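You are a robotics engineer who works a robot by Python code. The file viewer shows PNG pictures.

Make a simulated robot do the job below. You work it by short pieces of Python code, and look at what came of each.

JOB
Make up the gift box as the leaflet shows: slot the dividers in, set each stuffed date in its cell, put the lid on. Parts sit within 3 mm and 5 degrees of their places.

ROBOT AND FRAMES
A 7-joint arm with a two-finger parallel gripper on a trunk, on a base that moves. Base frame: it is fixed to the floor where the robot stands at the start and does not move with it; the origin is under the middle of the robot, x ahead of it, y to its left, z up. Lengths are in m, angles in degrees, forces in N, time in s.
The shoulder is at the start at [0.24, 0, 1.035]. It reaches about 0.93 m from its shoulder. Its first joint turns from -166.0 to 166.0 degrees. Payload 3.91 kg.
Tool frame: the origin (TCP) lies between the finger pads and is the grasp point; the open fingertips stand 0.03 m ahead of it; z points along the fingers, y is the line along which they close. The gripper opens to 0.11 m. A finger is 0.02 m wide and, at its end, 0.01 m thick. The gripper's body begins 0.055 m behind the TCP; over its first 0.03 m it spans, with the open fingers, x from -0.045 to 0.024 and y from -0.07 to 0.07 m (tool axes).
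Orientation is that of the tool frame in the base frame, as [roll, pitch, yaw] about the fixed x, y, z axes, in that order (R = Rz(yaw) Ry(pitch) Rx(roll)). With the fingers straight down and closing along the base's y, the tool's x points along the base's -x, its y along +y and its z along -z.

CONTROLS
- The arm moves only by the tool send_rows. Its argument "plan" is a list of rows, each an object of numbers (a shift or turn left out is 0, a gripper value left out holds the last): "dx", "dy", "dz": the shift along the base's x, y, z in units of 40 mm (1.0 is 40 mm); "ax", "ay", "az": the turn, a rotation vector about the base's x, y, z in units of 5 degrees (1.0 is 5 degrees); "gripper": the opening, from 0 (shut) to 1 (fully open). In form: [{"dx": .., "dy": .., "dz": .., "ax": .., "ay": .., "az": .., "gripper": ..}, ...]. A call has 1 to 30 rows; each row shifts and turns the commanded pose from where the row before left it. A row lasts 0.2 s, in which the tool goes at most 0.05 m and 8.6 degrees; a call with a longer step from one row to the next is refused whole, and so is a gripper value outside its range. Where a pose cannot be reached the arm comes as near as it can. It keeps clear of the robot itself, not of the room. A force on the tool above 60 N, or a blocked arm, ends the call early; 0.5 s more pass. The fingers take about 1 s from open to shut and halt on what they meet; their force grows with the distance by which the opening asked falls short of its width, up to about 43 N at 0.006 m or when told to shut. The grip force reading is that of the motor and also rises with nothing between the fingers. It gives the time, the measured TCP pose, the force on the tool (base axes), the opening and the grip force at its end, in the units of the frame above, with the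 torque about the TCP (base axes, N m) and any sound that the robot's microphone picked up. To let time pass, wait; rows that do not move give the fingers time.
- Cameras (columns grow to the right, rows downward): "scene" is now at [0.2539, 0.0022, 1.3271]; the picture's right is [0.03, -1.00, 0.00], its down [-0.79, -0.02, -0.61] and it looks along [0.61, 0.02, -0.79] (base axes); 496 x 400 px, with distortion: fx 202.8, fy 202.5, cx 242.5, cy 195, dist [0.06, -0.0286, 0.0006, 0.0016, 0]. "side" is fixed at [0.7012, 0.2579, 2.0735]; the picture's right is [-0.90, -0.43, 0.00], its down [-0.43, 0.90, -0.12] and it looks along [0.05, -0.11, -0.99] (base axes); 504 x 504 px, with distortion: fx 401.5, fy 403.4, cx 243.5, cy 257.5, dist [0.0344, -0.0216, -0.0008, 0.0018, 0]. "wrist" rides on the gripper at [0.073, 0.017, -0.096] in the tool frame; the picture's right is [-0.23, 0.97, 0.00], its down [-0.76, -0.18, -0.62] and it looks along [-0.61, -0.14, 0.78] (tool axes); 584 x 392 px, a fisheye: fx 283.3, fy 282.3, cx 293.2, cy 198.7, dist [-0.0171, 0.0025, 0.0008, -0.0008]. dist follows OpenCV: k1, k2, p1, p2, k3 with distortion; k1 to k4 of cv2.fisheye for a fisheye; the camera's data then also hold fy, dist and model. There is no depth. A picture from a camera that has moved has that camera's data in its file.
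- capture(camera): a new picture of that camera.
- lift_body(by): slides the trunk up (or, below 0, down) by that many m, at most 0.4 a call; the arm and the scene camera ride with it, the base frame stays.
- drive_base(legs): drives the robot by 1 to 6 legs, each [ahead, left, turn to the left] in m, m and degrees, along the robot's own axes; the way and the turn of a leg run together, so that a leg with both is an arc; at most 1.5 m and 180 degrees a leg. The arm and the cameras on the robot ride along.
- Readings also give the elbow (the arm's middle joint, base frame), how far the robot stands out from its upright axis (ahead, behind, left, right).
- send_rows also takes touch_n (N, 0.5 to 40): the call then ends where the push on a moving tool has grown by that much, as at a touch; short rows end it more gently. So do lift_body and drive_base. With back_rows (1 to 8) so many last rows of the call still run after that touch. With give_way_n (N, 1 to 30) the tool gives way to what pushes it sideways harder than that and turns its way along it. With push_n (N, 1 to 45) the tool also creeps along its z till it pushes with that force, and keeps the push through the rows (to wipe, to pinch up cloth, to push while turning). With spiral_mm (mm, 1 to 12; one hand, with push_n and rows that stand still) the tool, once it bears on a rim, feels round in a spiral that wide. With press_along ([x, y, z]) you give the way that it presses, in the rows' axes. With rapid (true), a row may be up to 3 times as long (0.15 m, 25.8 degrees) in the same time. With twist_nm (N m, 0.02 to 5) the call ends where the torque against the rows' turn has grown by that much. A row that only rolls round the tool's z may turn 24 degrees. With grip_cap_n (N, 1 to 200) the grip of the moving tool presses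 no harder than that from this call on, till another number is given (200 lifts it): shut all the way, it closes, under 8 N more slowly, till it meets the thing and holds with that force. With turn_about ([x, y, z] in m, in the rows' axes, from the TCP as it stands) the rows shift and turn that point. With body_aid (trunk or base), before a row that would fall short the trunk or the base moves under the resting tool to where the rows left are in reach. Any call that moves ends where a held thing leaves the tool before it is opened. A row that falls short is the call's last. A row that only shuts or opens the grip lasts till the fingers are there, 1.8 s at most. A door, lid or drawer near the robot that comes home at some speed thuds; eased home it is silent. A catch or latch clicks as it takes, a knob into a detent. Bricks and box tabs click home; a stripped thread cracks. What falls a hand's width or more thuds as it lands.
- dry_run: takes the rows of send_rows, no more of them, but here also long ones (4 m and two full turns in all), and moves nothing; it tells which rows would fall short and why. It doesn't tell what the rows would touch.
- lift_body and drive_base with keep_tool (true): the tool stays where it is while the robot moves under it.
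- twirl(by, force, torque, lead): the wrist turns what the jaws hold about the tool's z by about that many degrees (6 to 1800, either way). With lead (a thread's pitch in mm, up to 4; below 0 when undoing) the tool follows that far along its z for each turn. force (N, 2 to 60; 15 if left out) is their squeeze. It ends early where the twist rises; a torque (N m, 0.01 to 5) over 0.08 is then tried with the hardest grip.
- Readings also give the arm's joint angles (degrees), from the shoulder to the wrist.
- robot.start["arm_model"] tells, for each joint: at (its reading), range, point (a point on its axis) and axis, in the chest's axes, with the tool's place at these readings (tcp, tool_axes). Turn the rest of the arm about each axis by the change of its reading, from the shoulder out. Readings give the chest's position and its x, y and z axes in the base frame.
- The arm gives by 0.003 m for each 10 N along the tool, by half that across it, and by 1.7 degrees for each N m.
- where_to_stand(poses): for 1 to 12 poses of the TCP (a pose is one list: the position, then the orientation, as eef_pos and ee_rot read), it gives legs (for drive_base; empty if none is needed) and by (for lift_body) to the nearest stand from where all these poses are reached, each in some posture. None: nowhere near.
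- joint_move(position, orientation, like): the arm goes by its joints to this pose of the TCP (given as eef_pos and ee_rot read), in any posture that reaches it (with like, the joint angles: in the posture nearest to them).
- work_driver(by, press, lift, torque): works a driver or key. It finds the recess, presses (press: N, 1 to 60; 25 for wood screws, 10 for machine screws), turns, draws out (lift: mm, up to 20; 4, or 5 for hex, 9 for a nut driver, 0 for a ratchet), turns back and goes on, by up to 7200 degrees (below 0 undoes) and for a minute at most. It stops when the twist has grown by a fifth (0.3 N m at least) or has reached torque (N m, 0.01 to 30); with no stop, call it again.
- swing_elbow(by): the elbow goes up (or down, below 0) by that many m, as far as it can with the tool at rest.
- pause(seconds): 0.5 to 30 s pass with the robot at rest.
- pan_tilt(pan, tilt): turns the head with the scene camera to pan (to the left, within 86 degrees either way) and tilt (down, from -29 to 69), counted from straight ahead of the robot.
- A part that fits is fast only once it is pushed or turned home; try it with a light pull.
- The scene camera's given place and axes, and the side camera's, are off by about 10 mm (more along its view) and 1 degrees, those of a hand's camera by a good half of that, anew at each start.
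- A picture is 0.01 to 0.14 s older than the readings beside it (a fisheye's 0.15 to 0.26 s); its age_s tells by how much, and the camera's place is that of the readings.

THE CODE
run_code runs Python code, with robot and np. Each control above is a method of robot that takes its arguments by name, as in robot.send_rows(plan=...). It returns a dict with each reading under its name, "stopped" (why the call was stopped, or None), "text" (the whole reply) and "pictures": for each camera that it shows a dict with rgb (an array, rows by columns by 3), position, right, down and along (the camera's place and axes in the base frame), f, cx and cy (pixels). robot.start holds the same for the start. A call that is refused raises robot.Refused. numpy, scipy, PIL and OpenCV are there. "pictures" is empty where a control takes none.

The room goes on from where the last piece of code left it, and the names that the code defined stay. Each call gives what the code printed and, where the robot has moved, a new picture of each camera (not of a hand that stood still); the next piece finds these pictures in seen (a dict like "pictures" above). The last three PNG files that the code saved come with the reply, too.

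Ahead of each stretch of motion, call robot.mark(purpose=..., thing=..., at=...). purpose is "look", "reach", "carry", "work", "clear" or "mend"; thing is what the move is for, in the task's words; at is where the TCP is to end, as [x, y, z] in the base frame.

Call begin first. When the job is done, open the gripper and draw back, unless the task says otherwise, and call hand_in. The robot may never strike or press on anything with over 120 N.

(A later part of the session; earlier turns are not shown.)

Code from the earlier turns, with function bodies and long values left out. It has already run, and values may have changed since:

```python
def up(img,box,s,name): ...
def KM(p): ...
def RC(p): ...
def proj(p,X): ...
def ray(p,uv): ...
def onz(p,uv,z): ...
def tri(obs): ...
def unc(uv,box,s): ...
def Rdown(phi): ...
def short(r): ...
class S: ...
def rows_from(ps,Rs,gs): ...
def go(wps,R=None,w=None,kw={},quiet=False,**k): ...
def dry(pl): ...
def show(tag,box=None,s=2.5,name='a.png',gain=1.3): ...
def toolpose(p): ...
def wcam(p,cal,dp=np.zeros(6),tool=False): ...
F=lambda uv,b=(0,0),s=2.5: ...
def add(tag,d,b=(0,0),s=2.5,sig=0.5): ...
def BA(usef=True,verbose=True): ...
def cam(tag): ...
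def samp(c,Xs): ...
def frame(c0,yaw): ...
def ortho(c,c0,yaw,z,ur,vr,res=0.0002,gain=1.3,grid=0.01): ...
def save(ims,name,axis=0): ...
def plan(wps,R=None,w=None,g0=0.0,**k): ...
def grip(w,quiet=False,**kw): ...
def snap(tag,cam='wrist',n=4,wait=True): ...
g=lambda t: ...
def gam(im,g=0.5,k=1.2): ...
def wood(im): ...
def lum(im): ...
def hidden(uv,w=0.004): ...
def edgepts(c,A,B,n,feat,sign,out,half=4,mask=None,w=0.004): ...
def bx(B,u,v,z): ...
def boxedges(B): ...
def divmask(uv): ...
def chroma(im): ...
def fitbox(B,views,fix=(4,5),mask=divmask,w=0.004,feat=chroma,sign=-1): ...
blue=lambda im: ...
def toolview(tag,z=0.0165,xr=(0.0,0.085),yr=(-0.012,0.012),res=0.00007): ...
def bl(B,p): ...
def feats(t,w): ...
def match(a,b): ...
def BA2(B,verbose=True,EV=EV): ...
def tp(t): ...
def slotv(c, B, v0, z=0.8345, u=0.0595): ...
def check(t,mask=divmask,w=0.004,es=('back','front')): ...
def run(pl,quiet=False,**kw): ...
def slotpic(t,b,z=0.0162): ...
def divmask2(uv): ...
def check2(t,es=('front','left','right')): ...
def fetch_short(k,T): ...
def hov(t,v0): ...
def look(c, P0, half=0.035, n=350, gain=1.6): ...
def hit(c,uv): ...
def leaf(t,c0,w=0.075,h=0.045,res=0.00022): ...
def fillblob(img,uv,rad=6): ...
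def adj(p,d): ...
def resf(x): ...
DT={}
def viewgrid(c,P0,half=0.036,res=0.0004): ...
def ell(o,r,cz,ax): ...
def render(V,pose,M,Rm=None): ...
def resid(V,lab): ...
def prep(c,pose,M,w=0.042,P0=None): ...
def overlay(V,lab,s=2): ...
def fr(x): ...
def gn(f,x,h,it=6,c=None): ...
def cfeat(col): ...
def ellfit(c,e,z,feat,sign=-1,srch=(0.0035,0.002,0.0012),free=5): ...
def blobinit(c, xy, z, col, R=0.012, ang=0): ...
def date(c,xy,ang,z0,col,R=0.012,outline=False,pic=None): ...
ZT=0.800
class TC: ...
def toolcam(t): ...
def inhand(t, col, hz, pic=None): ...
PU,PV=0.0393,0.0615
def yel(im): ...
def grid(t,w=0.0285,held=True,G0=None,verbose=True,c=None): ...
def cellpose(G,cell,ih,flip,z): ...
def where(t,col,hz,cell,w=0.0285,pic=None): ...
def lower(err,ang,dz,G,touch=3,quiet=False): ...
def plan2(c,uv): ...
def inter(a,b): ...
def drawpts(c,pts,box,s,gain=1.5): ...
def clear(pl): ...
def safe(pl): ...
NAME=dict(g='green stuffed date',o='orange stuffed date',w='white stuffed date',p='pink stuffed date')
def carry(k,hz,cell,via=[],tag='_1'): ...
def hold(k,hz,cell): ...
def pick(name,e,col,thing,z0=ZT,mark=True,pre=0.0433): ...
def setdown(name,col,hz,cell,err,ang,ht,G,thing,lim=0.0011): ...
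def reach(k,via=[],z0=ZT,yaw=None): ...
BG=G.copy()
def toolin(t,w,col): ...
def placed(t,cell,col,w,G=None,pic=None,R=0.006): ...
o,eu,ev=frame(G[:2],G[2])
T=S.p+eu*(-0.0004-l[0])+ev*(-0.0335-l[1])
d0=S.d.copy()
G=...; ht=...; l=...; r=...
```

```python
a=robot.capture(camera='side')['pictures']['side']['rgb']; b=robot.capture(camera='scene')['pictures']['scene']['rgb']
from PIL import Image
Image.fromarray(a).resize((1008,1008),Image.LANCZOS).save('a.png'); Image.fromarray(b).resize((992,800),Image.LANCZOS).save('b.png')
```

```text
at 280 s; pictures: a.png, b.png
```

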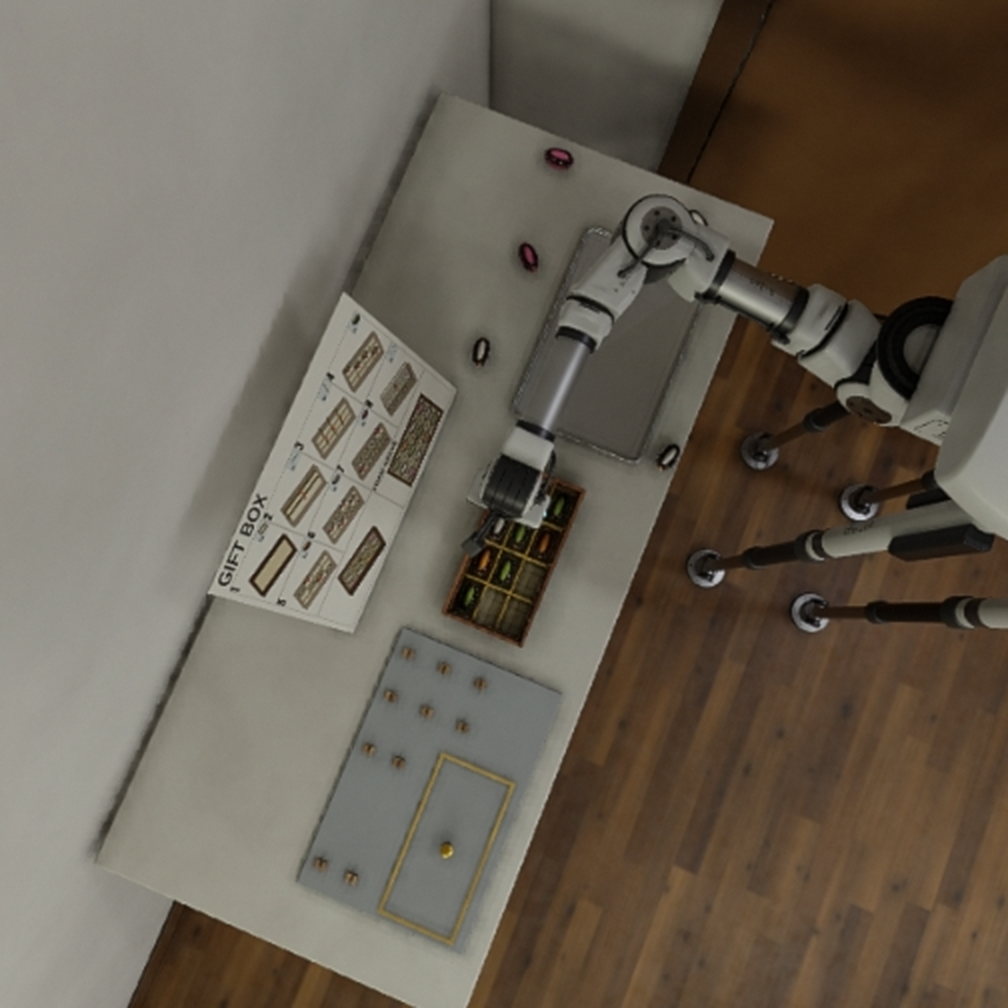

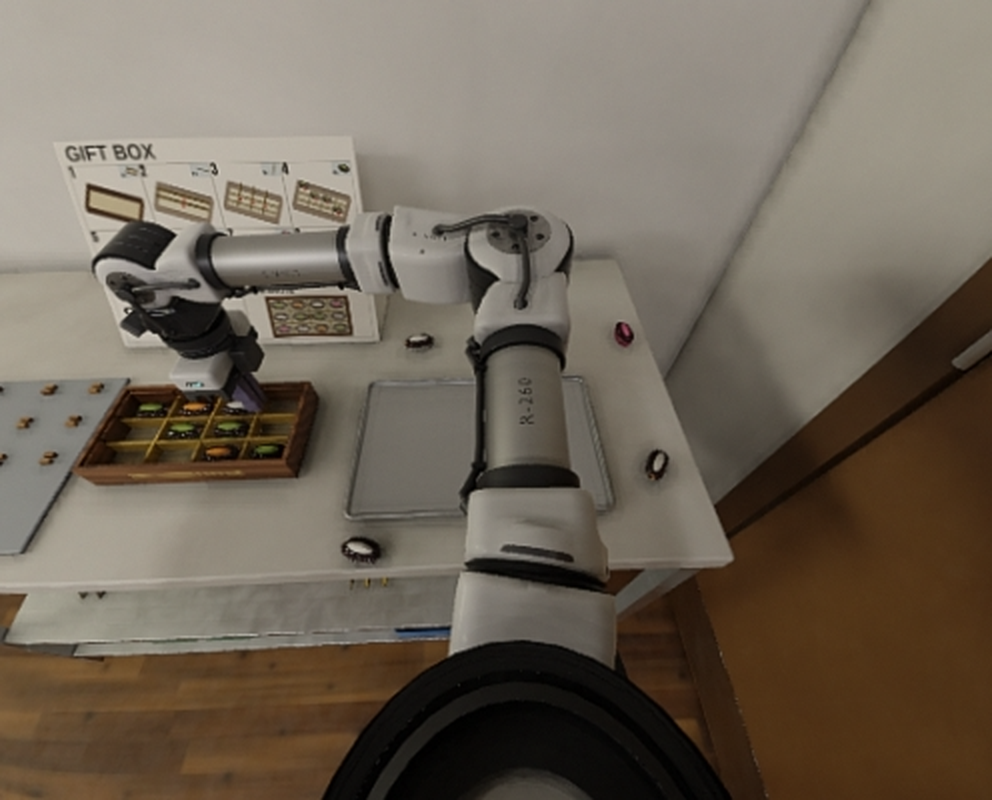

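```python
def reach(k,via=[],z0=ZT,yaw=None,first=(0,0)):
    col=k[0]; d=DT[k]; yaw=d[2] if yaw is None else yaw
    robot.mark(purpose='reach',thing=NAME[col],at=[d[0],d[1],z0+0.045])
    w=None if 0.0238<S.last['opening']<0.0263 else 0.0248
    r=run(safe(plan([np.r_[S.p[:2]+first,0.905]]+[np.r_[v[:2],0.905] for v in via]+[[d[0],d[1],0.905],[d[0],d[1],z0+0.067]],Rdown(yaw),w,g0=0.4,v=0.04,rad=0.025,rot=(0.12,0.92))),quiet=True)
    assert not r['stopped'],r['stopped']
    snap(k+'_h',n=4); pics=[]; e=date(cam(k+'_h'),d[:2],yaw,z0,col,pic=pics); print('  at',tp(k+'_h')[0],S.p,S.last['opening'],r['joint angles']); save(pics,'b.png'); return e

def setdown(name,col,hz,cell,err,ang,ht,G,thing,lim=0.0011):
    global BG
    w=S.last['opening']; outer=abs(cell[0])>0.01; aim=np.array([-np.sign(cell[0])*0.0006,0])
    tgt=0.0142 if outer else 0.0038
    r=lower((err-aim)*0.85,ang,ht-tgt,G,touch=4,quiet=True); print('  lowered:',r['stopped'],r['force'])
    snap(name+'_5',n=4); err,ang,ht,G=where(name+'_5',col,hz,cell,w=w); fz=S.last['mean force'][2]; print('  mean force',S.last['mean force'])
    if np.abs(err-aim).max()>lim or ht-tgt>0.003 or np.linalg.norm(err)>0.0017 or fz>0.7:
        o,eu,ev=frame(G[:2],G[2]); d=(err-aim)*0.75; T=S.p-d[0]*eu-d[1]*ev; dz=max(0,ht-tgt-0.001) if fz<=0.7 else -0.0013
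        go([T,T-[0,0,dz]] if dz>0.002 else [T-[0,0,dz]],n=3 if dz>0.002 else 2,rad=0.0003,quiet=True,kw=dict(touch_n=4))
        snap(name+'_5b',n=4); err,ang,ht,G=where(name+'_5b',col,hz,cell,w=w); fz=S.last['mean force'][2]; print('  mean force',S.last['mean force'])
    if np.linalg.norm(err)>0.0017 or abs(ang)>2.5 or ht-tgt>0.004 or fz>0.7: print('NOT RELEASED'); return False
    return release(name,col,cell,w,thing)

def release(name,col,cell,w,thing):
    global BG
    robot.mark(purpose='clear',thing=thing,at=[S.p[0],S.p[1],0.905])
    r=grip(S.last['opening']+0.0039,quiet=True); print('  opened',r['opening'],r['force'])
    snap(name+'_6',n=4); pics=[]; G=placed(name+'_6',cell,col,w+0.004,pic=pics); BG=G.copy()
    save(ortho(cam(name+'_6'),G[:2],G[2],G[3]+0.0034,(-0.075,0.075),(max(-0.14,cell[1]-0.06),min(0.14,cell[1]+0.09)),0.0002,gain=1.8),'a.png'); return True

e=reach('wC',via=[[0.80,-0.10]],first=(0,-0.004)); print(e)
```

```text
path 12 rows; every row is in reach ; clear of leaflet, wall (np.float64(0.033), np.float64(0.192))
  filling [ 0.89085 -0.10592] ang 103.2 axes 16.0 5.7 med 0.09
  at [ 0.8895 -0.1073  0.8666] [ 0.8904 -0.1063  0.867 ] 0.0253 [31.9, 95.1, -89.8, 92.7, -84.8, 89.7, -43.8]
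[  0.8908  -0.1059 103.1523   0.016    0.0057]
at 284 s; pictures: scene, wrist, side, b.png
```

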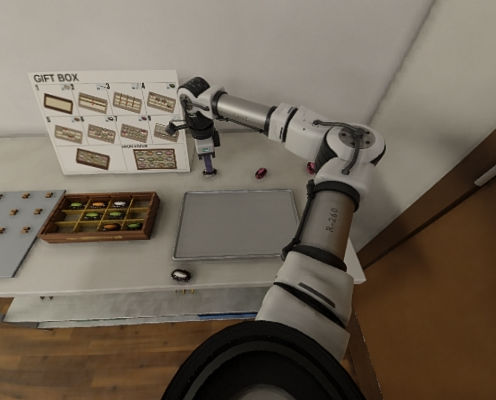

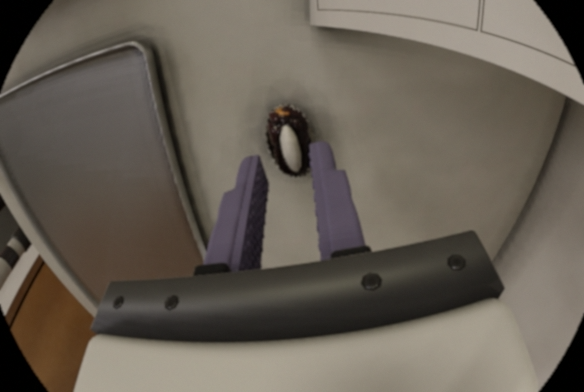

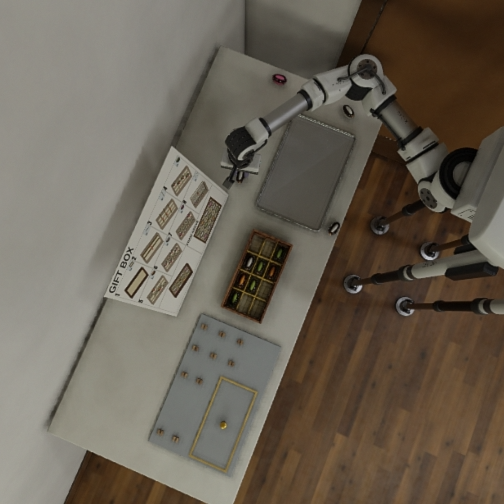

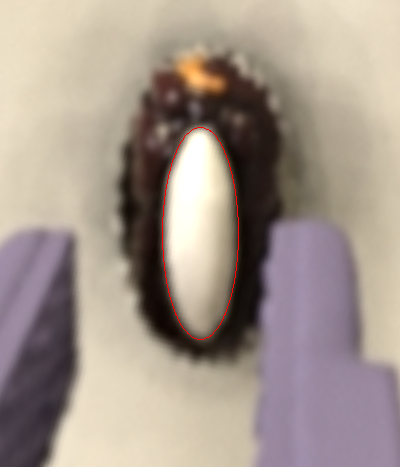

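```python
k='wC'; col='w'
hz=pick(k,e,col,NAME[col]); cell=(-PU,PV/2); hold(k,hz,cell)
res_=carry(k,hz,cell,via=[[0.80,-0.09]],tag='_3')
```

```text
ran z 0.8449 cmd 0.8433 [0.08, -0.19, 0.58] 0.0253
  filling [-0.00033 -0.00005] ang -0.6 axes 16.1 5.6 med 0.10
   ran z 0.8437 cmd 0.8422 [-0.46, -0.31, 2.32] 0.0254
  filling [-0.0003   0.00001] ang -0.7 axes 16.1 5.6 med 0.11
  grip: opening 0.022 force 4.8 [0.3, -0.3, 3.3]
  filling [-0.00025  0.00015] ang -0.5 axes 16.1 5.6 med 0.08
  filling [-0.00024  0.00015] ang -0.6 axes 16.1 5.6 med 0.09
  hold 0.0221 0.0221 4.7 creep mm 0.01
  filling [-0.00024  0.00015] ang -0.6 axes 16.1 5.6 med 0.09
  path 18 rows; every row is in reach ; clear of leaflet, wall (np.float64(0.031), np.float64(0.191))
  opening 0.0221
  grid [0.70271 0.16024 3.22776 0.82462] n 72 52 med 0.10
  filling [-0.0003   0.00013] ang -0.8 axes 16.0 5.7 med 0.11
  date off its place: du -0.94 dv 1.49 ang 0.3; tips over dividers 25.4
at 295 s; pictures: scene, wrist, side
```

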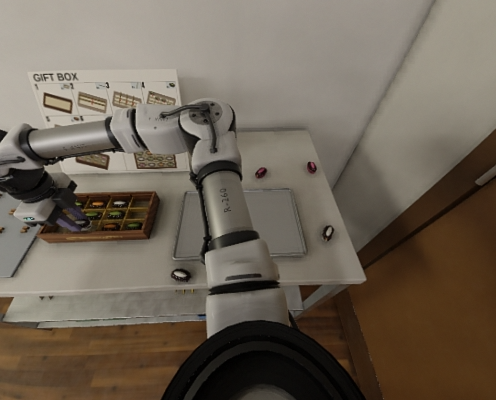

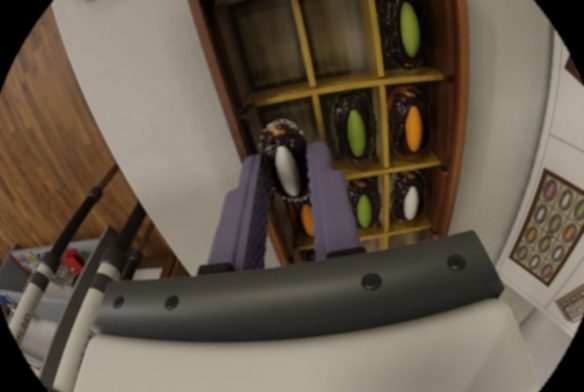

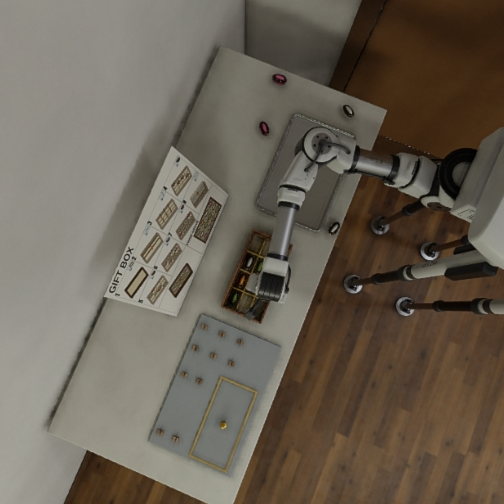

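```python
setdown(k,col,hz,cell,*res_,NAME[col])
```

```text
lowered: None [0.4, -0.2, 0.3]
  grid [0.70274 0.16014 3.21966 0.8249 ] n 66 53 med 0.10
  filling [-0.00025  0.00017] ang -0.8 axes 16.0 5.6 med 0.09
  date off its place: du 0.71 dv -0.27 ang -0.3; tips over dividers 14.1
  mean force [0.01, -0.23, 0.14]
  opened 0.0262 [0.7, 0.9, 0.8]
  grid [0.70232 0.1602  3.30734 0.82496] n 66 52 med 0.10
  filling [0.66227 0.18755] ang 93.3 axes 16.1 5.7 med 0.09
  placed w (-39,31): du 0.90 dv -1.13 ang -0.0
at 298 s; pictures: scene, wrist, side, a.png
```

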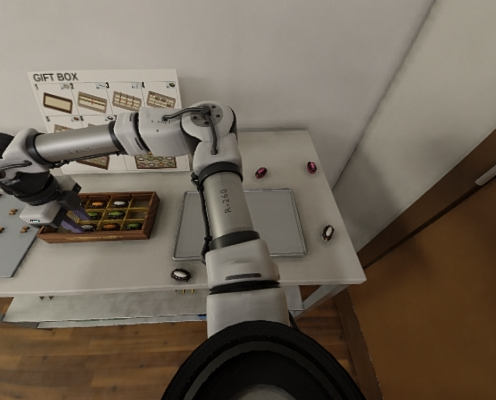

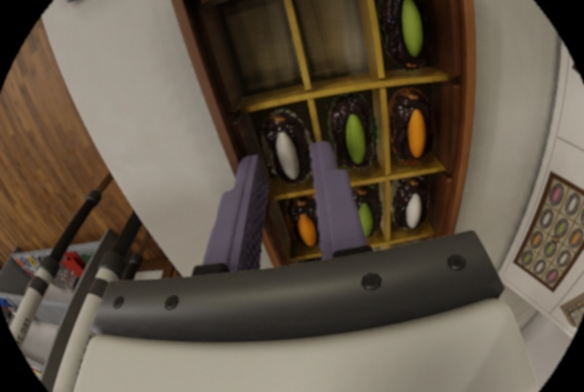

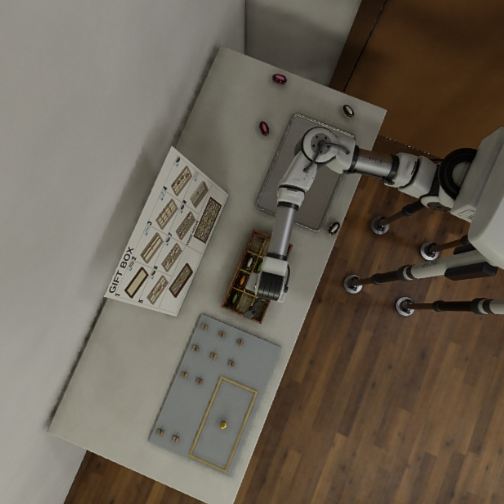

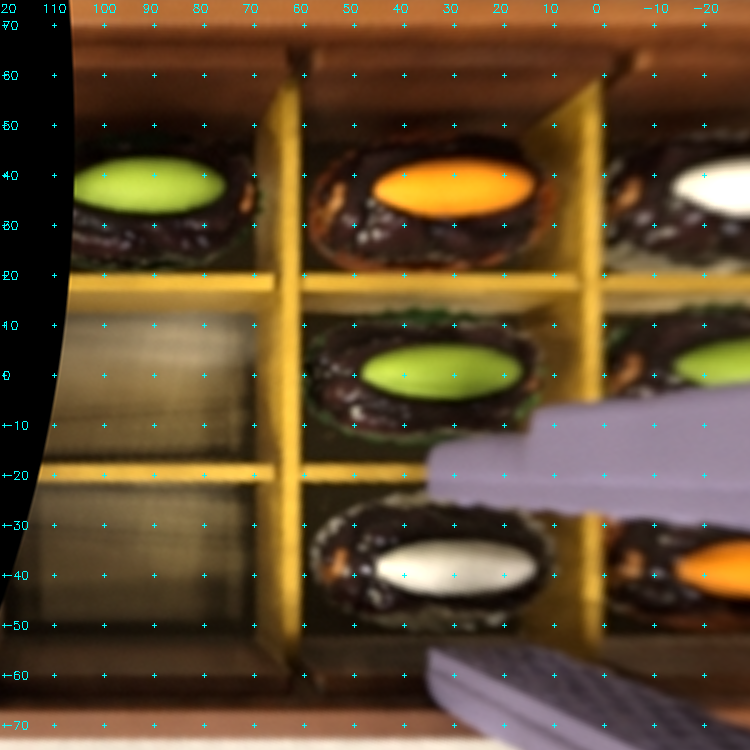

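```python
DT['wA']=np.array([0.6675,-0.454,149.0])
e=reach('wA'); print(e)
```

```text
path 20 rows; every row is in reach ; clear of leaflet, wall (np.float64(0.187), np.float64(0.409))
  filling [ 0.66888 -0.45411] ang 150.4 axes 16.0 5.8 med 0.09
  at [ 0.6671 -0.4549  0.8686] [ 0.6675 -0.454   0.867 ] 0.0263 [98.6, 88.1, -82.9, 129.3, -86.9, 96.6, -118.2]
[  0.6689  -0.4541 150.3963   0.016    0.0058]
at 303 s; pictures: scene, wrist, side, b.png
```

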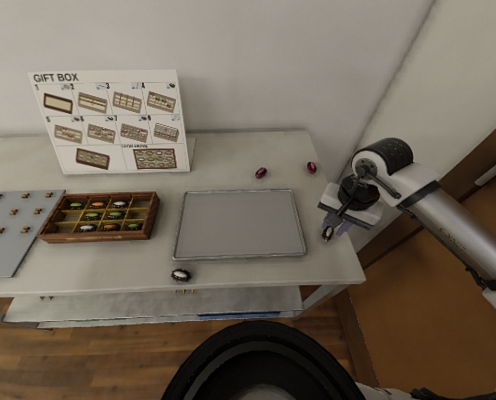

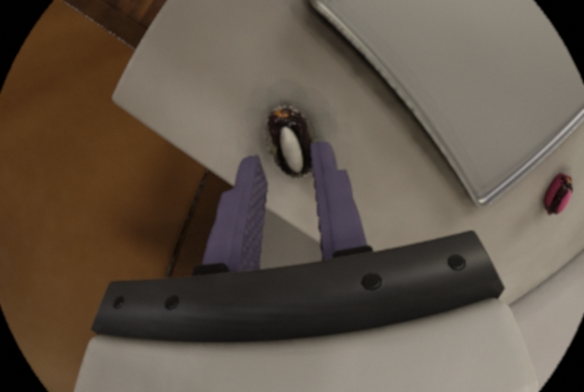

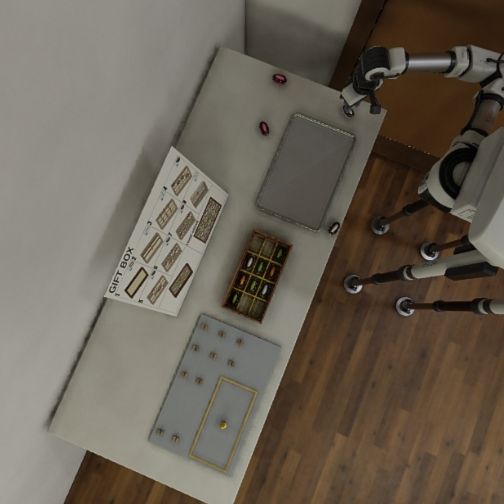

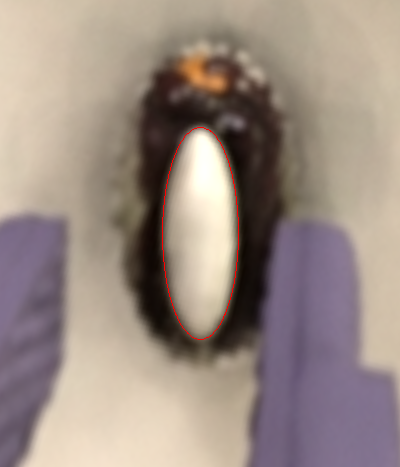

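```python
k='wA'; col='w'
hz=pick(k,e,col,NAME[col]); cell=(0,1.5*PV); hold(k,hz,cell)
res_=carry(k,hz,cell,via=[],tag='_3')
```

```text
ran z 0.8452 cmd 0.8433 [-0.04, -0.42, -0.15] 0.0263
  filling [ 0.00121 -0.0005 ] ang -0.6 axes 15.9 5.6 med 0.07
   ran z 0.8448 cmd 0.8422 [0.14, 0.11, 0.0] 0.0263
  filling [ 0.00057 -0.00039] ang -0.7 axes 16.0 5.6 med 0.08
   ran z 0.8447 cmd 0.8411 [0.11, 0.52, 4.75] 0.0263
  filling [ 0.00048 -0.00036] ang -0.7 axes 16.0 5.6 med 0.09
  grip: opening 0.0219 force 9.1 [-0.1, -0.7, 5.4]
  filling [ 0.00068 -0.00004] ang -0.9 axes 16.0 5.6 med 0.09
  filling [ 0.00066 -0.00003] ang -0.9 axes 16.0 5.7 med 0.10
  hold 0.022 0.022 4.7 creep mm -0.03
  filling [ 0.00066 -0.00003] ang -0.9 axes 16.0 5.7 med 0.10
  path 29 rows; every row is in reach ; clear of leaflet, wall (np.float64(0.149), np.float64(0.37))
  opening 0.022
  grid [0.70248 0.15936 3.50573 0.82458] n 21 8 med 0.07
  filling [0.00076 0.00017] ang -1.0 axes 15.9 5.6 med 0.10
  date off its place: du 2.68 dv 0.38 ang 0.1; tips over dividers 15.9
at 317 s; pictures: scene, wrist, side
```

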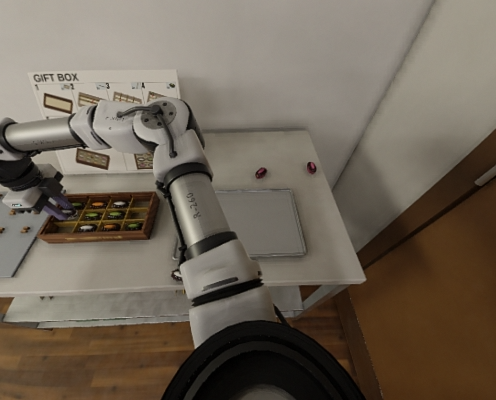

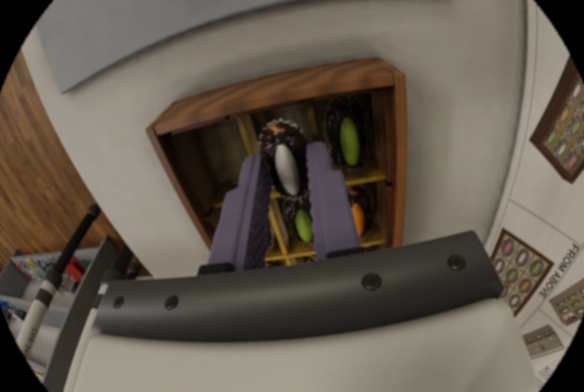

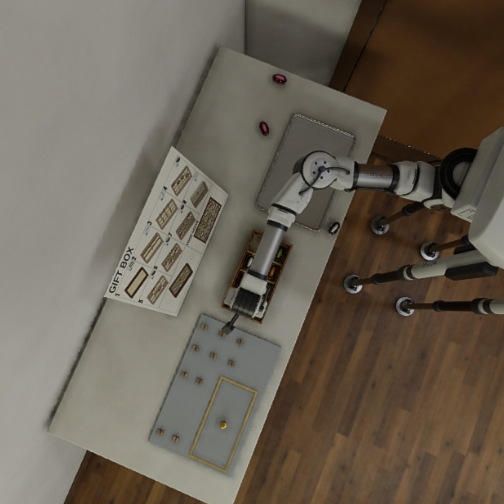

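```python
BG0=BG.copy()
setdown(k,col,hz,cell,*res_,NAME[col]); print(BG0,BG)
```

```text
lowered: None [0.6, -0.5, 0.1]
  grid [0.70159 0.158   3.4729  0.82443] n 21 6 med 0.02
  filling [0.0007  0.00016] ang -0.9 axes 15.9 5.6 med 0.09
  date off its place: du -0.82 dv 0.91 ang 0.2; tips over dividers 4.2
  mean force [-0.36, -0.06, -0.21]
  opened 0.0252 [0.0, 0.6, -0.6]
  grid [0.70147 0.1577  3.39359 0.82409] n 24 4 med 0.02
  filling [0.69487 0.24967] ang 93.7 axes 16.1 5.6 med 0.10
  placed w (0,92): du -1.14 dv -0.05 ang 0.3
[0.7023 0.1602 3.3073 0.825 ] [0.7015 0.1577 3.3936 0.8241]
at 321 s; pictures: scene, wrist, side, a.png
```

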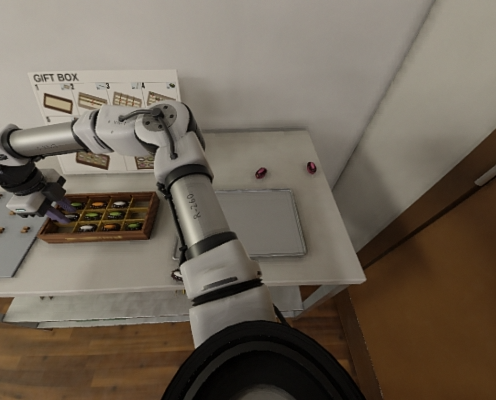

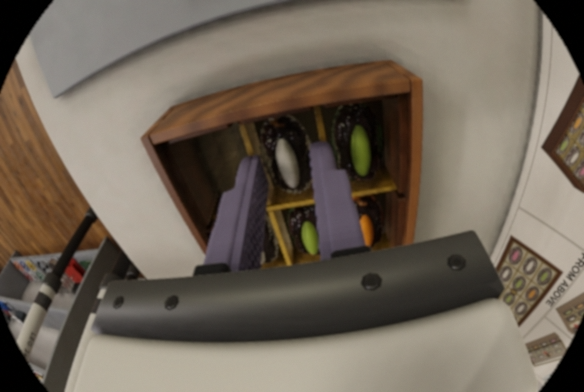

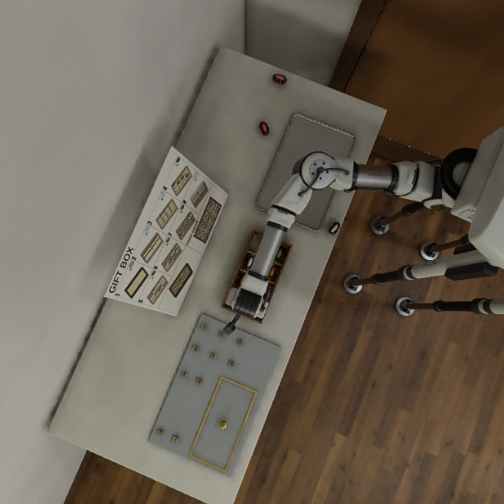

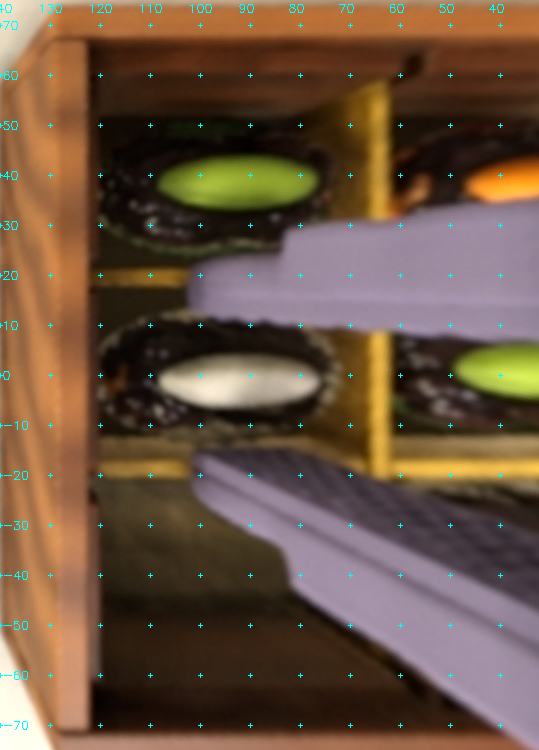

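```python
BG=BG0.copy()
d=DT['wD']; robot.mark(purpose='reach',thing=NAME['w'],at=[d[0],d[1],0.845])
r=run(safe(plan([np.r_[S.p[:2],0.905],[d[0]+0.055,d[1],0.905]],Rdown(d[2]),None,v=0.04,rad=0.025,rot=(0.15,0.95))))
assert not r['stopped']
r=robot.drive_base(legs=[[-0.055,0,0]]); short(r); S.last=r; S.p=np.array(r['eef_pos']); S.R=Rdown(d[2])
k='wD'; col='w'
r=run(safe(plan([[d[0],d[1],0.89],[d[0],d[1],ZT+0.067]],v=0.03,rad=0.01)),quiet=True); assert not r['stopped']
snap(k+'_h',n=4); pics=[]; e=date(cam(k+'_h'),d[:2],d[2],ZT,col,pic=pics); print('  at',tp(k+'_h')[0],S.p,S.last['opening'],r['joint angles']); save(pics,'b.png')
```

```text
path 12 rows; every row is in reach ; clear of leaflet, wall (np.float64(0.151), np.float64(0.373))
{'stopped': None, 'time_s': 323.9, 'eef_pos': [0.603, -0.0812, 0.9055], 'ee_rot': [-180.0, 0.0, 78.6], 'force': [1.4, 0.2, -0.8], 'moment': [0.0, 0.0, 0.01], 'opening': 0.0252, 'grip_force': 0.1, 'joint angles': [40.0, 107.6, -80.4, 141.7, -71.7, 81.9, 23.4]}
    joints allow a turn about the tool's z of: [150.0, -200.0]
   err mm [-0.6 -0.8  0.5] deg [0.   0.   0.22]
{'stopped': None, 'time_s': 325.1, 'eef_pos': [0.5472, -0.0812, 0.906], 'ee_rot': [-180.0, 0.1, 78.6], 'force': [-0.8, 0.6, 0.3], 'moment': [0.01, 0.01, -0.02], 'opening': 0.0252, 'grip_force': 0.0, 'joint angles': [40.1, 107.7, -80.4, 141.6, -71.6, 82.0, 23.3]}
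  path 4 rows; every row is in reach ; clear of leaflet, wall (np.float64(0.292), np.float64(0.535))
  filling [ 0.54938 -0.08194] ang 76.7 axes 15.9 5.7 med 0.10
  at [ 0.5492 -0.0814  0.8672] [ 0.5486 -0.0804  0.867 ] 0.0252 [38.5, 105.8, -87.8, 142.6, -78.5, 78.8, 24.8]
at 327 s; pictures: scene, wrist, side, b.png
```

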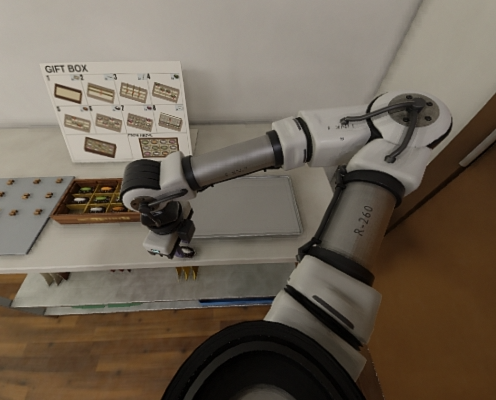

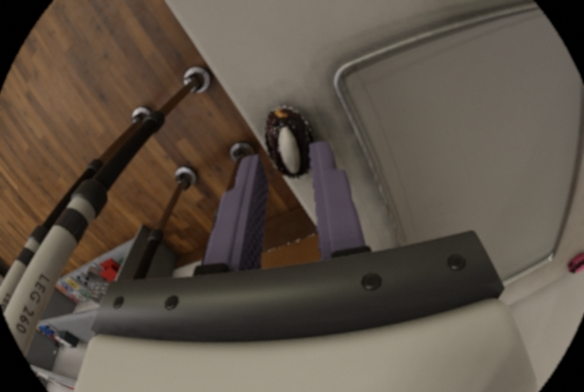

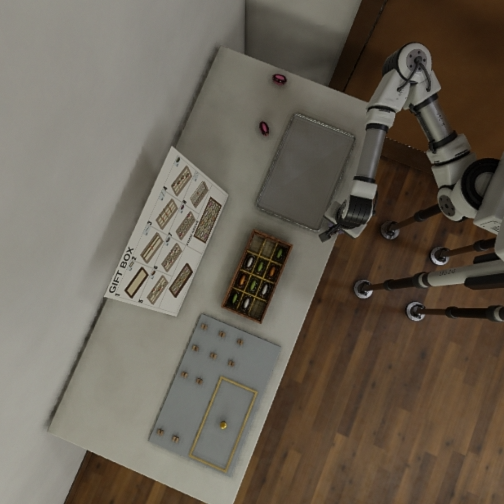

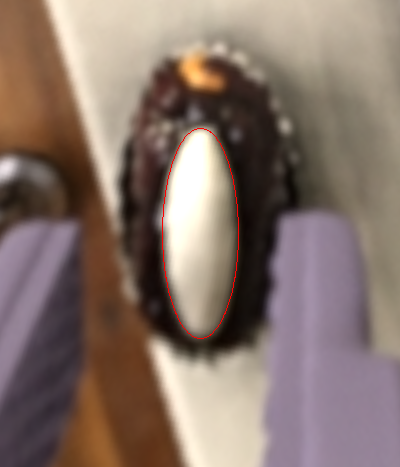

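```python
safe(plan([[e[0],e[1],0.840]],Rdown(e[2])))
hz=pick(k,e,col,NAME[col]); cell=(0,-1.5*PV); hold(k,hz,cell)
res_=carry(k,hz,cell,via=[],tag='_3')
```

```text
path 3 rows; every row is in reach ; clear of leaflet, wall (np.float64(0.278), np.float64(0.534))
   ran z 0.8446 cmd 0.8433 [0.2, 1.0, 3.35] 0.0252
  filling [ 0.00012 -0.00095] ang 0.0 axes 16.0 5.7 med 0.11
  grip: opening 0.0218 force 10.7 [-0.6, -0.9, 2.8]
  filling [0.00027 0.00011] ang -0.1 axes 15.9 5.6 med 0.10
  filling [0.00026 0.0001 ] ang -0.0 axes 16.0 5.6 med 0.11
  hold 0.0223 0.0223 5.9 creep mm -0.01
  filling [0.00026 0.0001 ] ang -0.0 axes 16.0 5.6 med 0.11
  path 12 rows; every row is in reach ; clear of leaflet, wall (np.float64(0.15), np.float64(0.371))
  opening 0.0223
  grid [0.70147 0.16112 3.45139 0.82466] n 41 36 med 0.03
  filling [0.00044 0.00017] ang -0.4 axes 16.0 5.6 med 0.09
  date off its place: du -1.47 dv 0.34 ang -0.3; tips over dividers 17.3
at 336 s; pictures: scene, wrist, side
```

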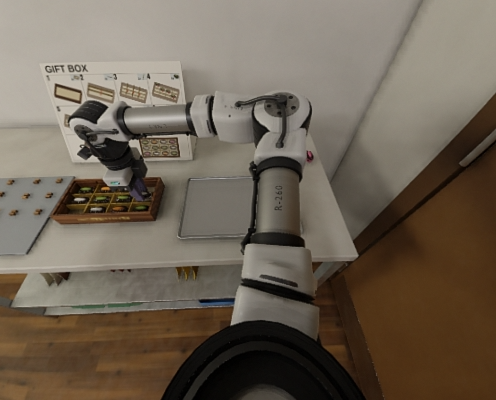

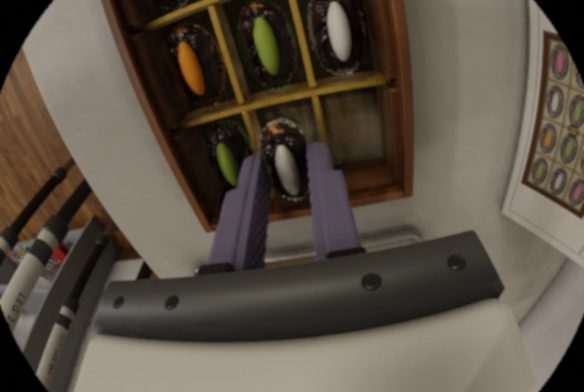

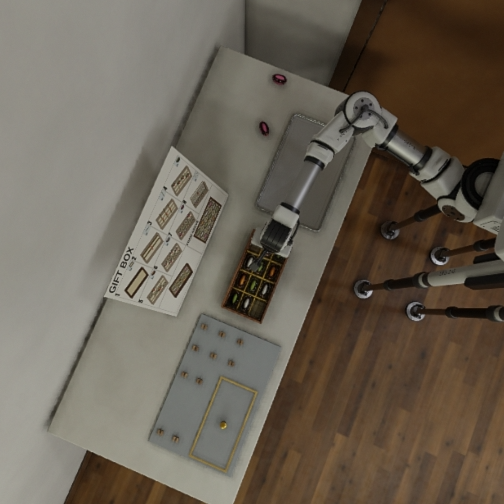

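```python
ok=setdown(k,col,hz,cell,*res_,NAME[col]); print(BG)
if ok:
    for c_,cl in [((-PU,-1.5*PV),'g'),((-PU,-PV/2),'o'),((0,-PV/2),'g'),((PU,-PV/2),'w')]:
        try: placed(k+'_6',c_,cl,0.026,G=BG)
        except Exception as ex: print(ex)
```

```text
lowered: None [0.6, -0.1, 0.7]
  grid [0.70089 0.16121 3.37683 0.82414] n 40 36 med 0.08
  filling [0.00052 0.00015] ang -0.0 axes 16.3 5.5 med 0.09
  date off its place: du -0.02 dv -1.28 ang 0.6; tips over dividers 3.9
  mean force [-0.28, 0.14, 1.26]
  grid [0.70183 0.16108 3.48466 0.82434] n 39 36 med 0.07
  filling [0.00057 0.00017] ang -0.2 axes 16.3 5.5 med 0.09
  date off its place: du 1.26 dv -0.45 ang 0.4; tips over dividers 4.5
  mean force [-0.17, 0.03, 0.23]
  opened 0.0258 [0.4, -1.2, -0.4]
  grid [0.70183 0.1611  3.47993 0.82434] n 39 36 med 0.07
  filling [0.70908 0.06675] ang 94.9 axes 16.2 5.6 med 0.10
  placed w (0,-92): du 1.52 dv -2.37 ang 1.4
[0.7018 0.1611 3.4799 0.8243]
  filling [0.66871 0.06696] ang 90.3 axes 15.5 6.0 med 0.11
  placed g (-39,-92): du 0.53 dv 0.30 ang -3.2
  filling [0.66503 0.12818] ang 93.3 axes 15.8 5.9 med 0.09
  placed o (-39,-31): du 0.57 dv 0.13 ang -0.1
  filling [0.70571 0.13063] ang 93.7 axes 16.0 5.5 med 0.08
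  placed g (0,-31): du 2.03 dv 0.10 ang 0.2
  filling [0.74167 0.13281] ang 92.4 axes 15.9 5.6 med 0.08
  placed w (39,-31): du -1.25 dv 0.09 ang -1.1
at 340 s; pictures: scene, wrist, side, a.png
```

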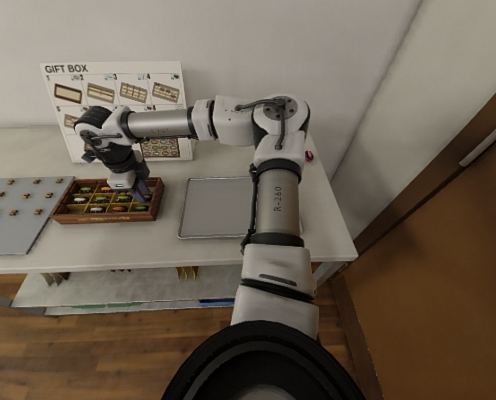

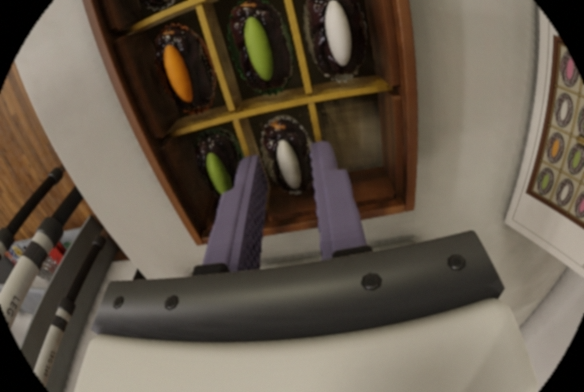

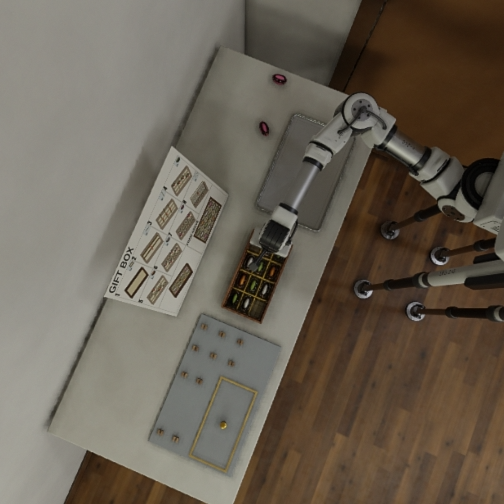

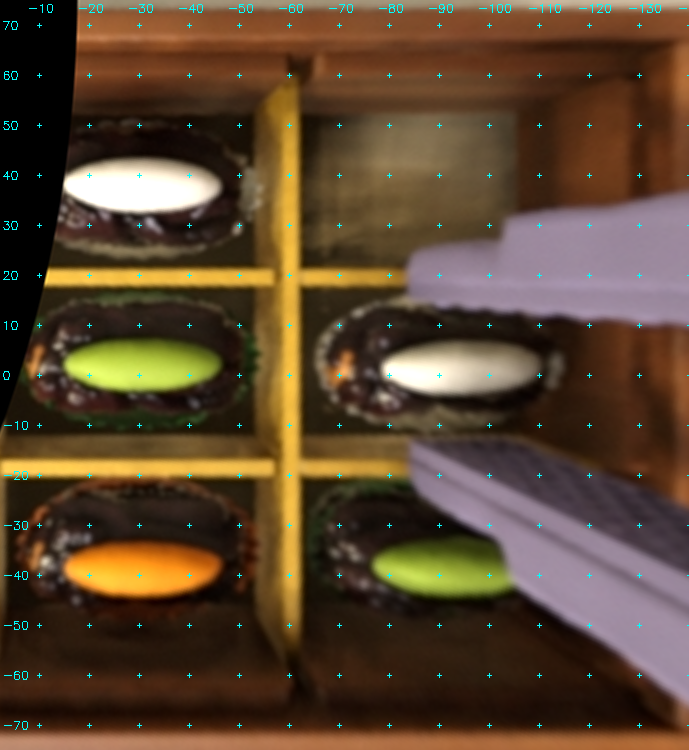

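```python
d=DT['pB']; robot.mark(purpose='reach',thing=NAME['p'],at=[d[0],d[1],0.845])
T=bx(BG,0.004,-1.5*PV-0.068,0.895)
r=run(safe(plan([np.r_[S.p[:2],0.895],T],None,None,v=0.035,rad=0.02)),quiet=True); assert not r['stopped']
snap('ov1',n=6); G=grid('ov1',0.026,held=False)
for c_,cl in [((0,-1.5*PV),'w'),((-PU,-1.5*PV),'g')]:
    placed('ov1',c_,cl,0.026,G=G)
Bf=fitbox([G[0],G[1],G[2],0.1341,0.262,0.842],[('ov1',list(boxedges(np.array([G[0],G[1],G[2],0.1341,0.262,0.842])).keys()))],fix=(3,4,5)) if isinstance(boxedges(np.array([G[0],G[1],G[2],0.1341,0.262,0.842])),dict) else None
save(ortho(cam('ov1'),G[:2],G[2],G[3]+0.0034,(-0.075,0.075),(-0.14,-0.03),0.0002,gain=1.8),'a.png')
```

```text
path 5 rows; every row is in reach ; clear of leaflet, wall (np.float64(0.148), np.float64(0.367))
  grid [0.70162 0.16268 3.43224 0.82426] n 28 7 med 0.01
  filling [0.70885 0.06748] ang 94.8 axes 16.2 5.6 med 0.09
  placed w (0,-92): du 1.52 dv -3.21 ang 1.4
  filling [0.66863 0.06723] ang 93.7 axes 15.9 6.0 med 0.07
  placed g (-39,-92): du 0.66 dv -1.05 ang 0.2
n 68 rms 0.29 med 0.14 [0.70175 0.16263 3.55694 0.1341  0.262   0.842  ]
at 342 s; pictures: scene, wrist, side, a.png
```

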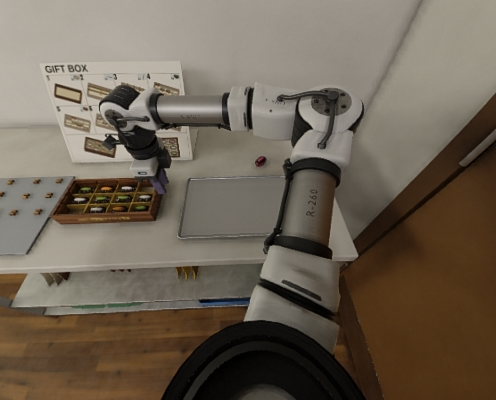

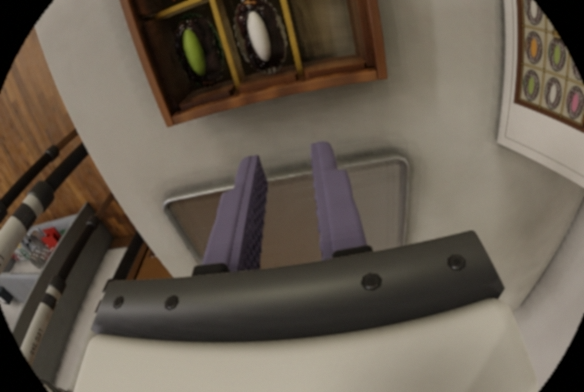

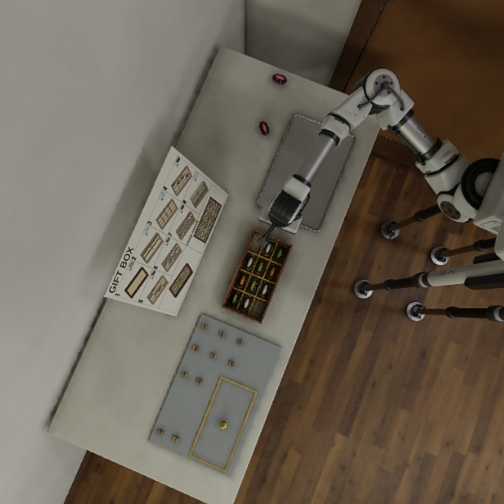

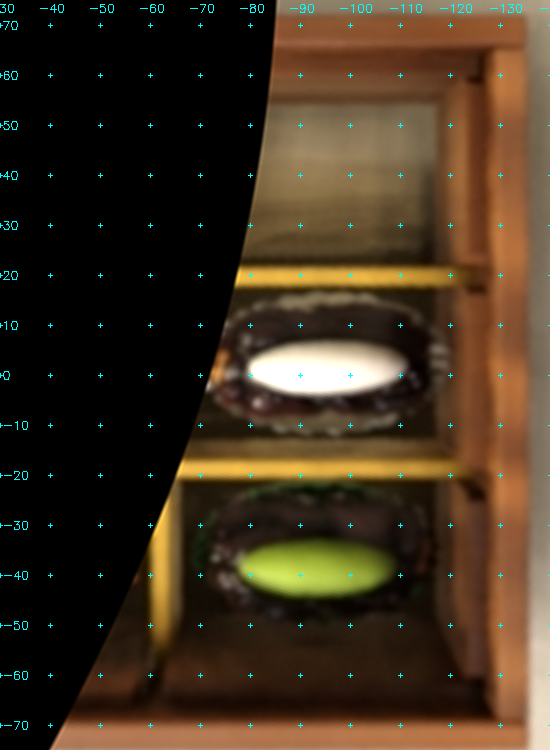

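```python
cell=(0,-1.5*PV); G=BG.copy()
T=bx(G,0.0015,cell[1]-0.0035,G[3]+0.030+0.0105)
robot.mark(purpose='mend',thing=NAME['w'],at=T.tolist())
r=run(safe(plan([np.r_[T[:2],0.89],T],Rdown(G[2]+90.7),0.0155,v=0.03,rad=0.018)),quiet=True); assert not r['stopped']
G,tl,ht=toolin('nd1',0.0155,'w')
```

```text
path 5 rows; every row is in reach ; clear of leaflet, wall (np.float64(0.146), np.float64(0.368))
  grid [0.70137 0.16059 3.3758  0.8246 ] n 43 33 med 0.07
  tool [ 0.82 -4.48] tips 10.8 opening 0.0146 [-0.1, 0.06, 0.04]
  filling [0.70836 0.06626] ang 93.8 axes 16.1 5.6 med 0.08
  placed w (0,-92): du 1.42 dv -2.33 ang 0.4
at 344 s; pictures: scene, wrist, side
```

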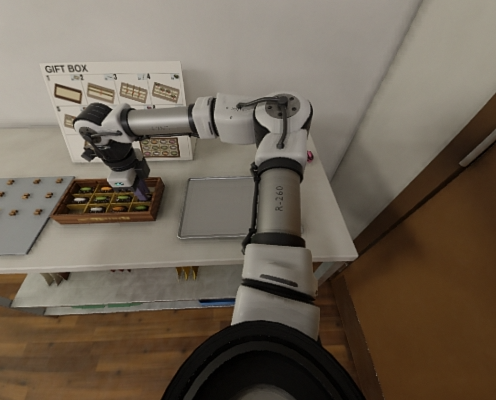

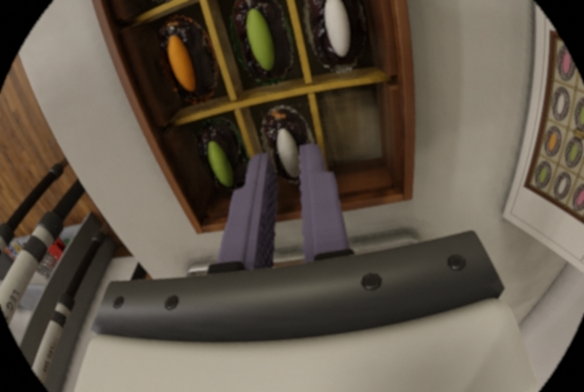

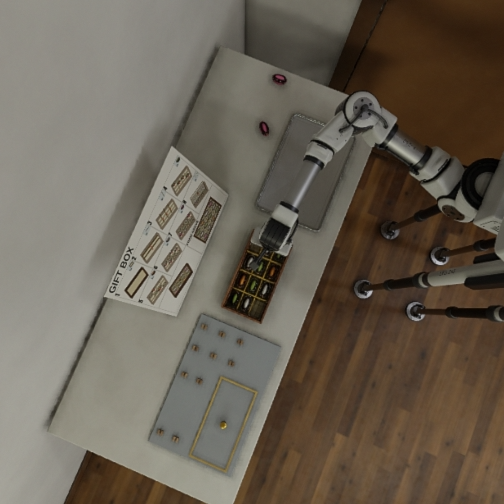

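```python
o,eu,ev=frame(G[:2],G[2])
r=go([S.p+0.0003*eu+0.0005*ev-[0,0,0.0038]],n=3,quiet=True,kw=dict(touch_n=3.5)); print(r['stopped'])
G,tl,ht=toolin('nd2',0.0155,'w')
for i in range(3):
    if S.last['mean force'][2]>1.0 or abs(tl[0]-S.d[0])>0.0007: break
    r=go([S.p-[0,0,0.0011]],n=1,quiet=True); G,tl,ht=toolin('nd3',0.0155,'w')
```

```text
None
  grid [0.70215 0.16039 3.41355 0.82401] n 42 34 med 0.06
  tool [ 1.81 -3.63] tips 7.1 opening 0.0146 [-0.09, -0.14, -0.25]
  filling [0.70931 0.06606] ang 93.9 axes 16.2 5.6 med 0.09
  placed w (0,-92): du 1.53 dv -2.34 ang 0.5
  grid [0.70175 0.16066 3.44708 0.82403] n 41 34 med 0.07
  tool [ 1.77 -3.69] tips 6.0 opening 0.0146 [0.03, 0.12, 0.11]
  filling [0.70893 0.06641] ang 94.3 axes 16.0 5.5 med 0.09
  placed w (0,-92): du 1.51 dv -2.26 ang 0.8
  grid [0.70139 0.16094 3.35093 0.82454] n 41 34 med 0.07
  tool [ 0.85 -3.52] tips 5.4 opening 0.0147 [0.4, 0.15, 1.5]
  filling [0.70728 0.06642] ang 94.3 axes 16.1 5.6 med 0.15
  placed w (0,-92): du 0.35 dv -2.45 ang 0.9
at 348 s; pictures: scene, wrist, side
```

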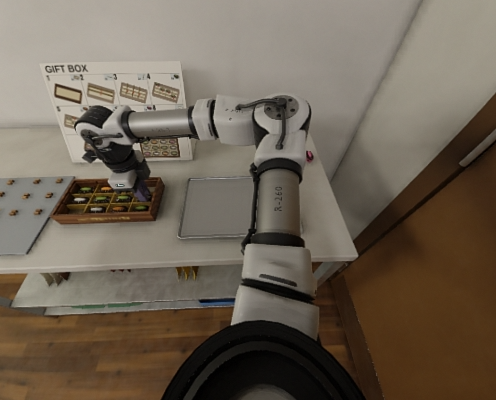

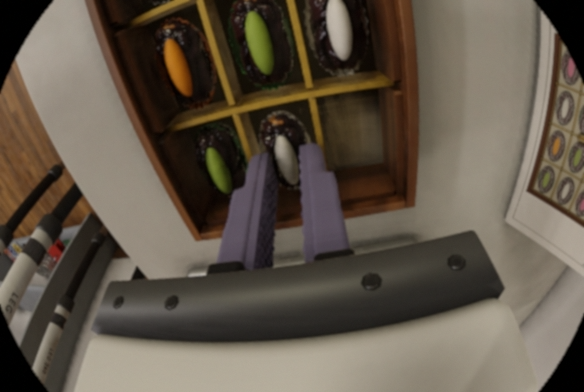

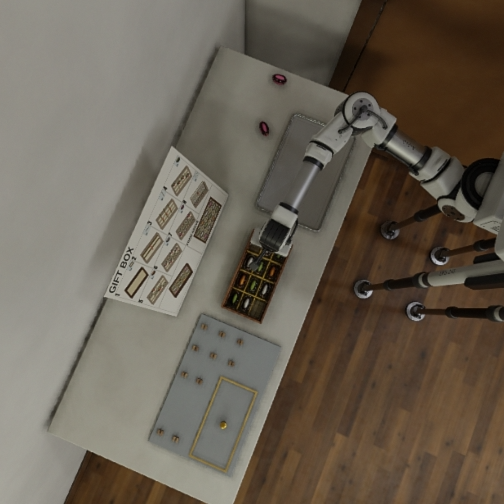

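```python
r=go([S.p+0.0030*ev-0.0002*eu-[0,0,0.0002]],n=4,quiet=True,kw=dict(touch_n=4)); print(r['stopped'])
G,tl,ht=toolin('nd4',0.0155,'w')
save(ortho(cam('nd4'),G[:2],G[2],G[3]+0.0034,(-0.075,0.075),(-0.14,-0.01),0.0002,gain=1.8),'a.png')
```

```text
None
  grid [0.70154 0.16107 3.51821 0.82393] n 40 36 med 0.06
  tool [ 0.75 -0.98] tips 5.1 opening 0.0152 [0.42, -0.26, 2.36]
  filling [0.70761 0.0668 ] ang 94.1 axes 16.1 5.5 med 0.11
  placed w (0,-92): du 0.27 dv -2.22 ang 0.6
at 349 s; pictures: scene, wrist, side, a.png
```

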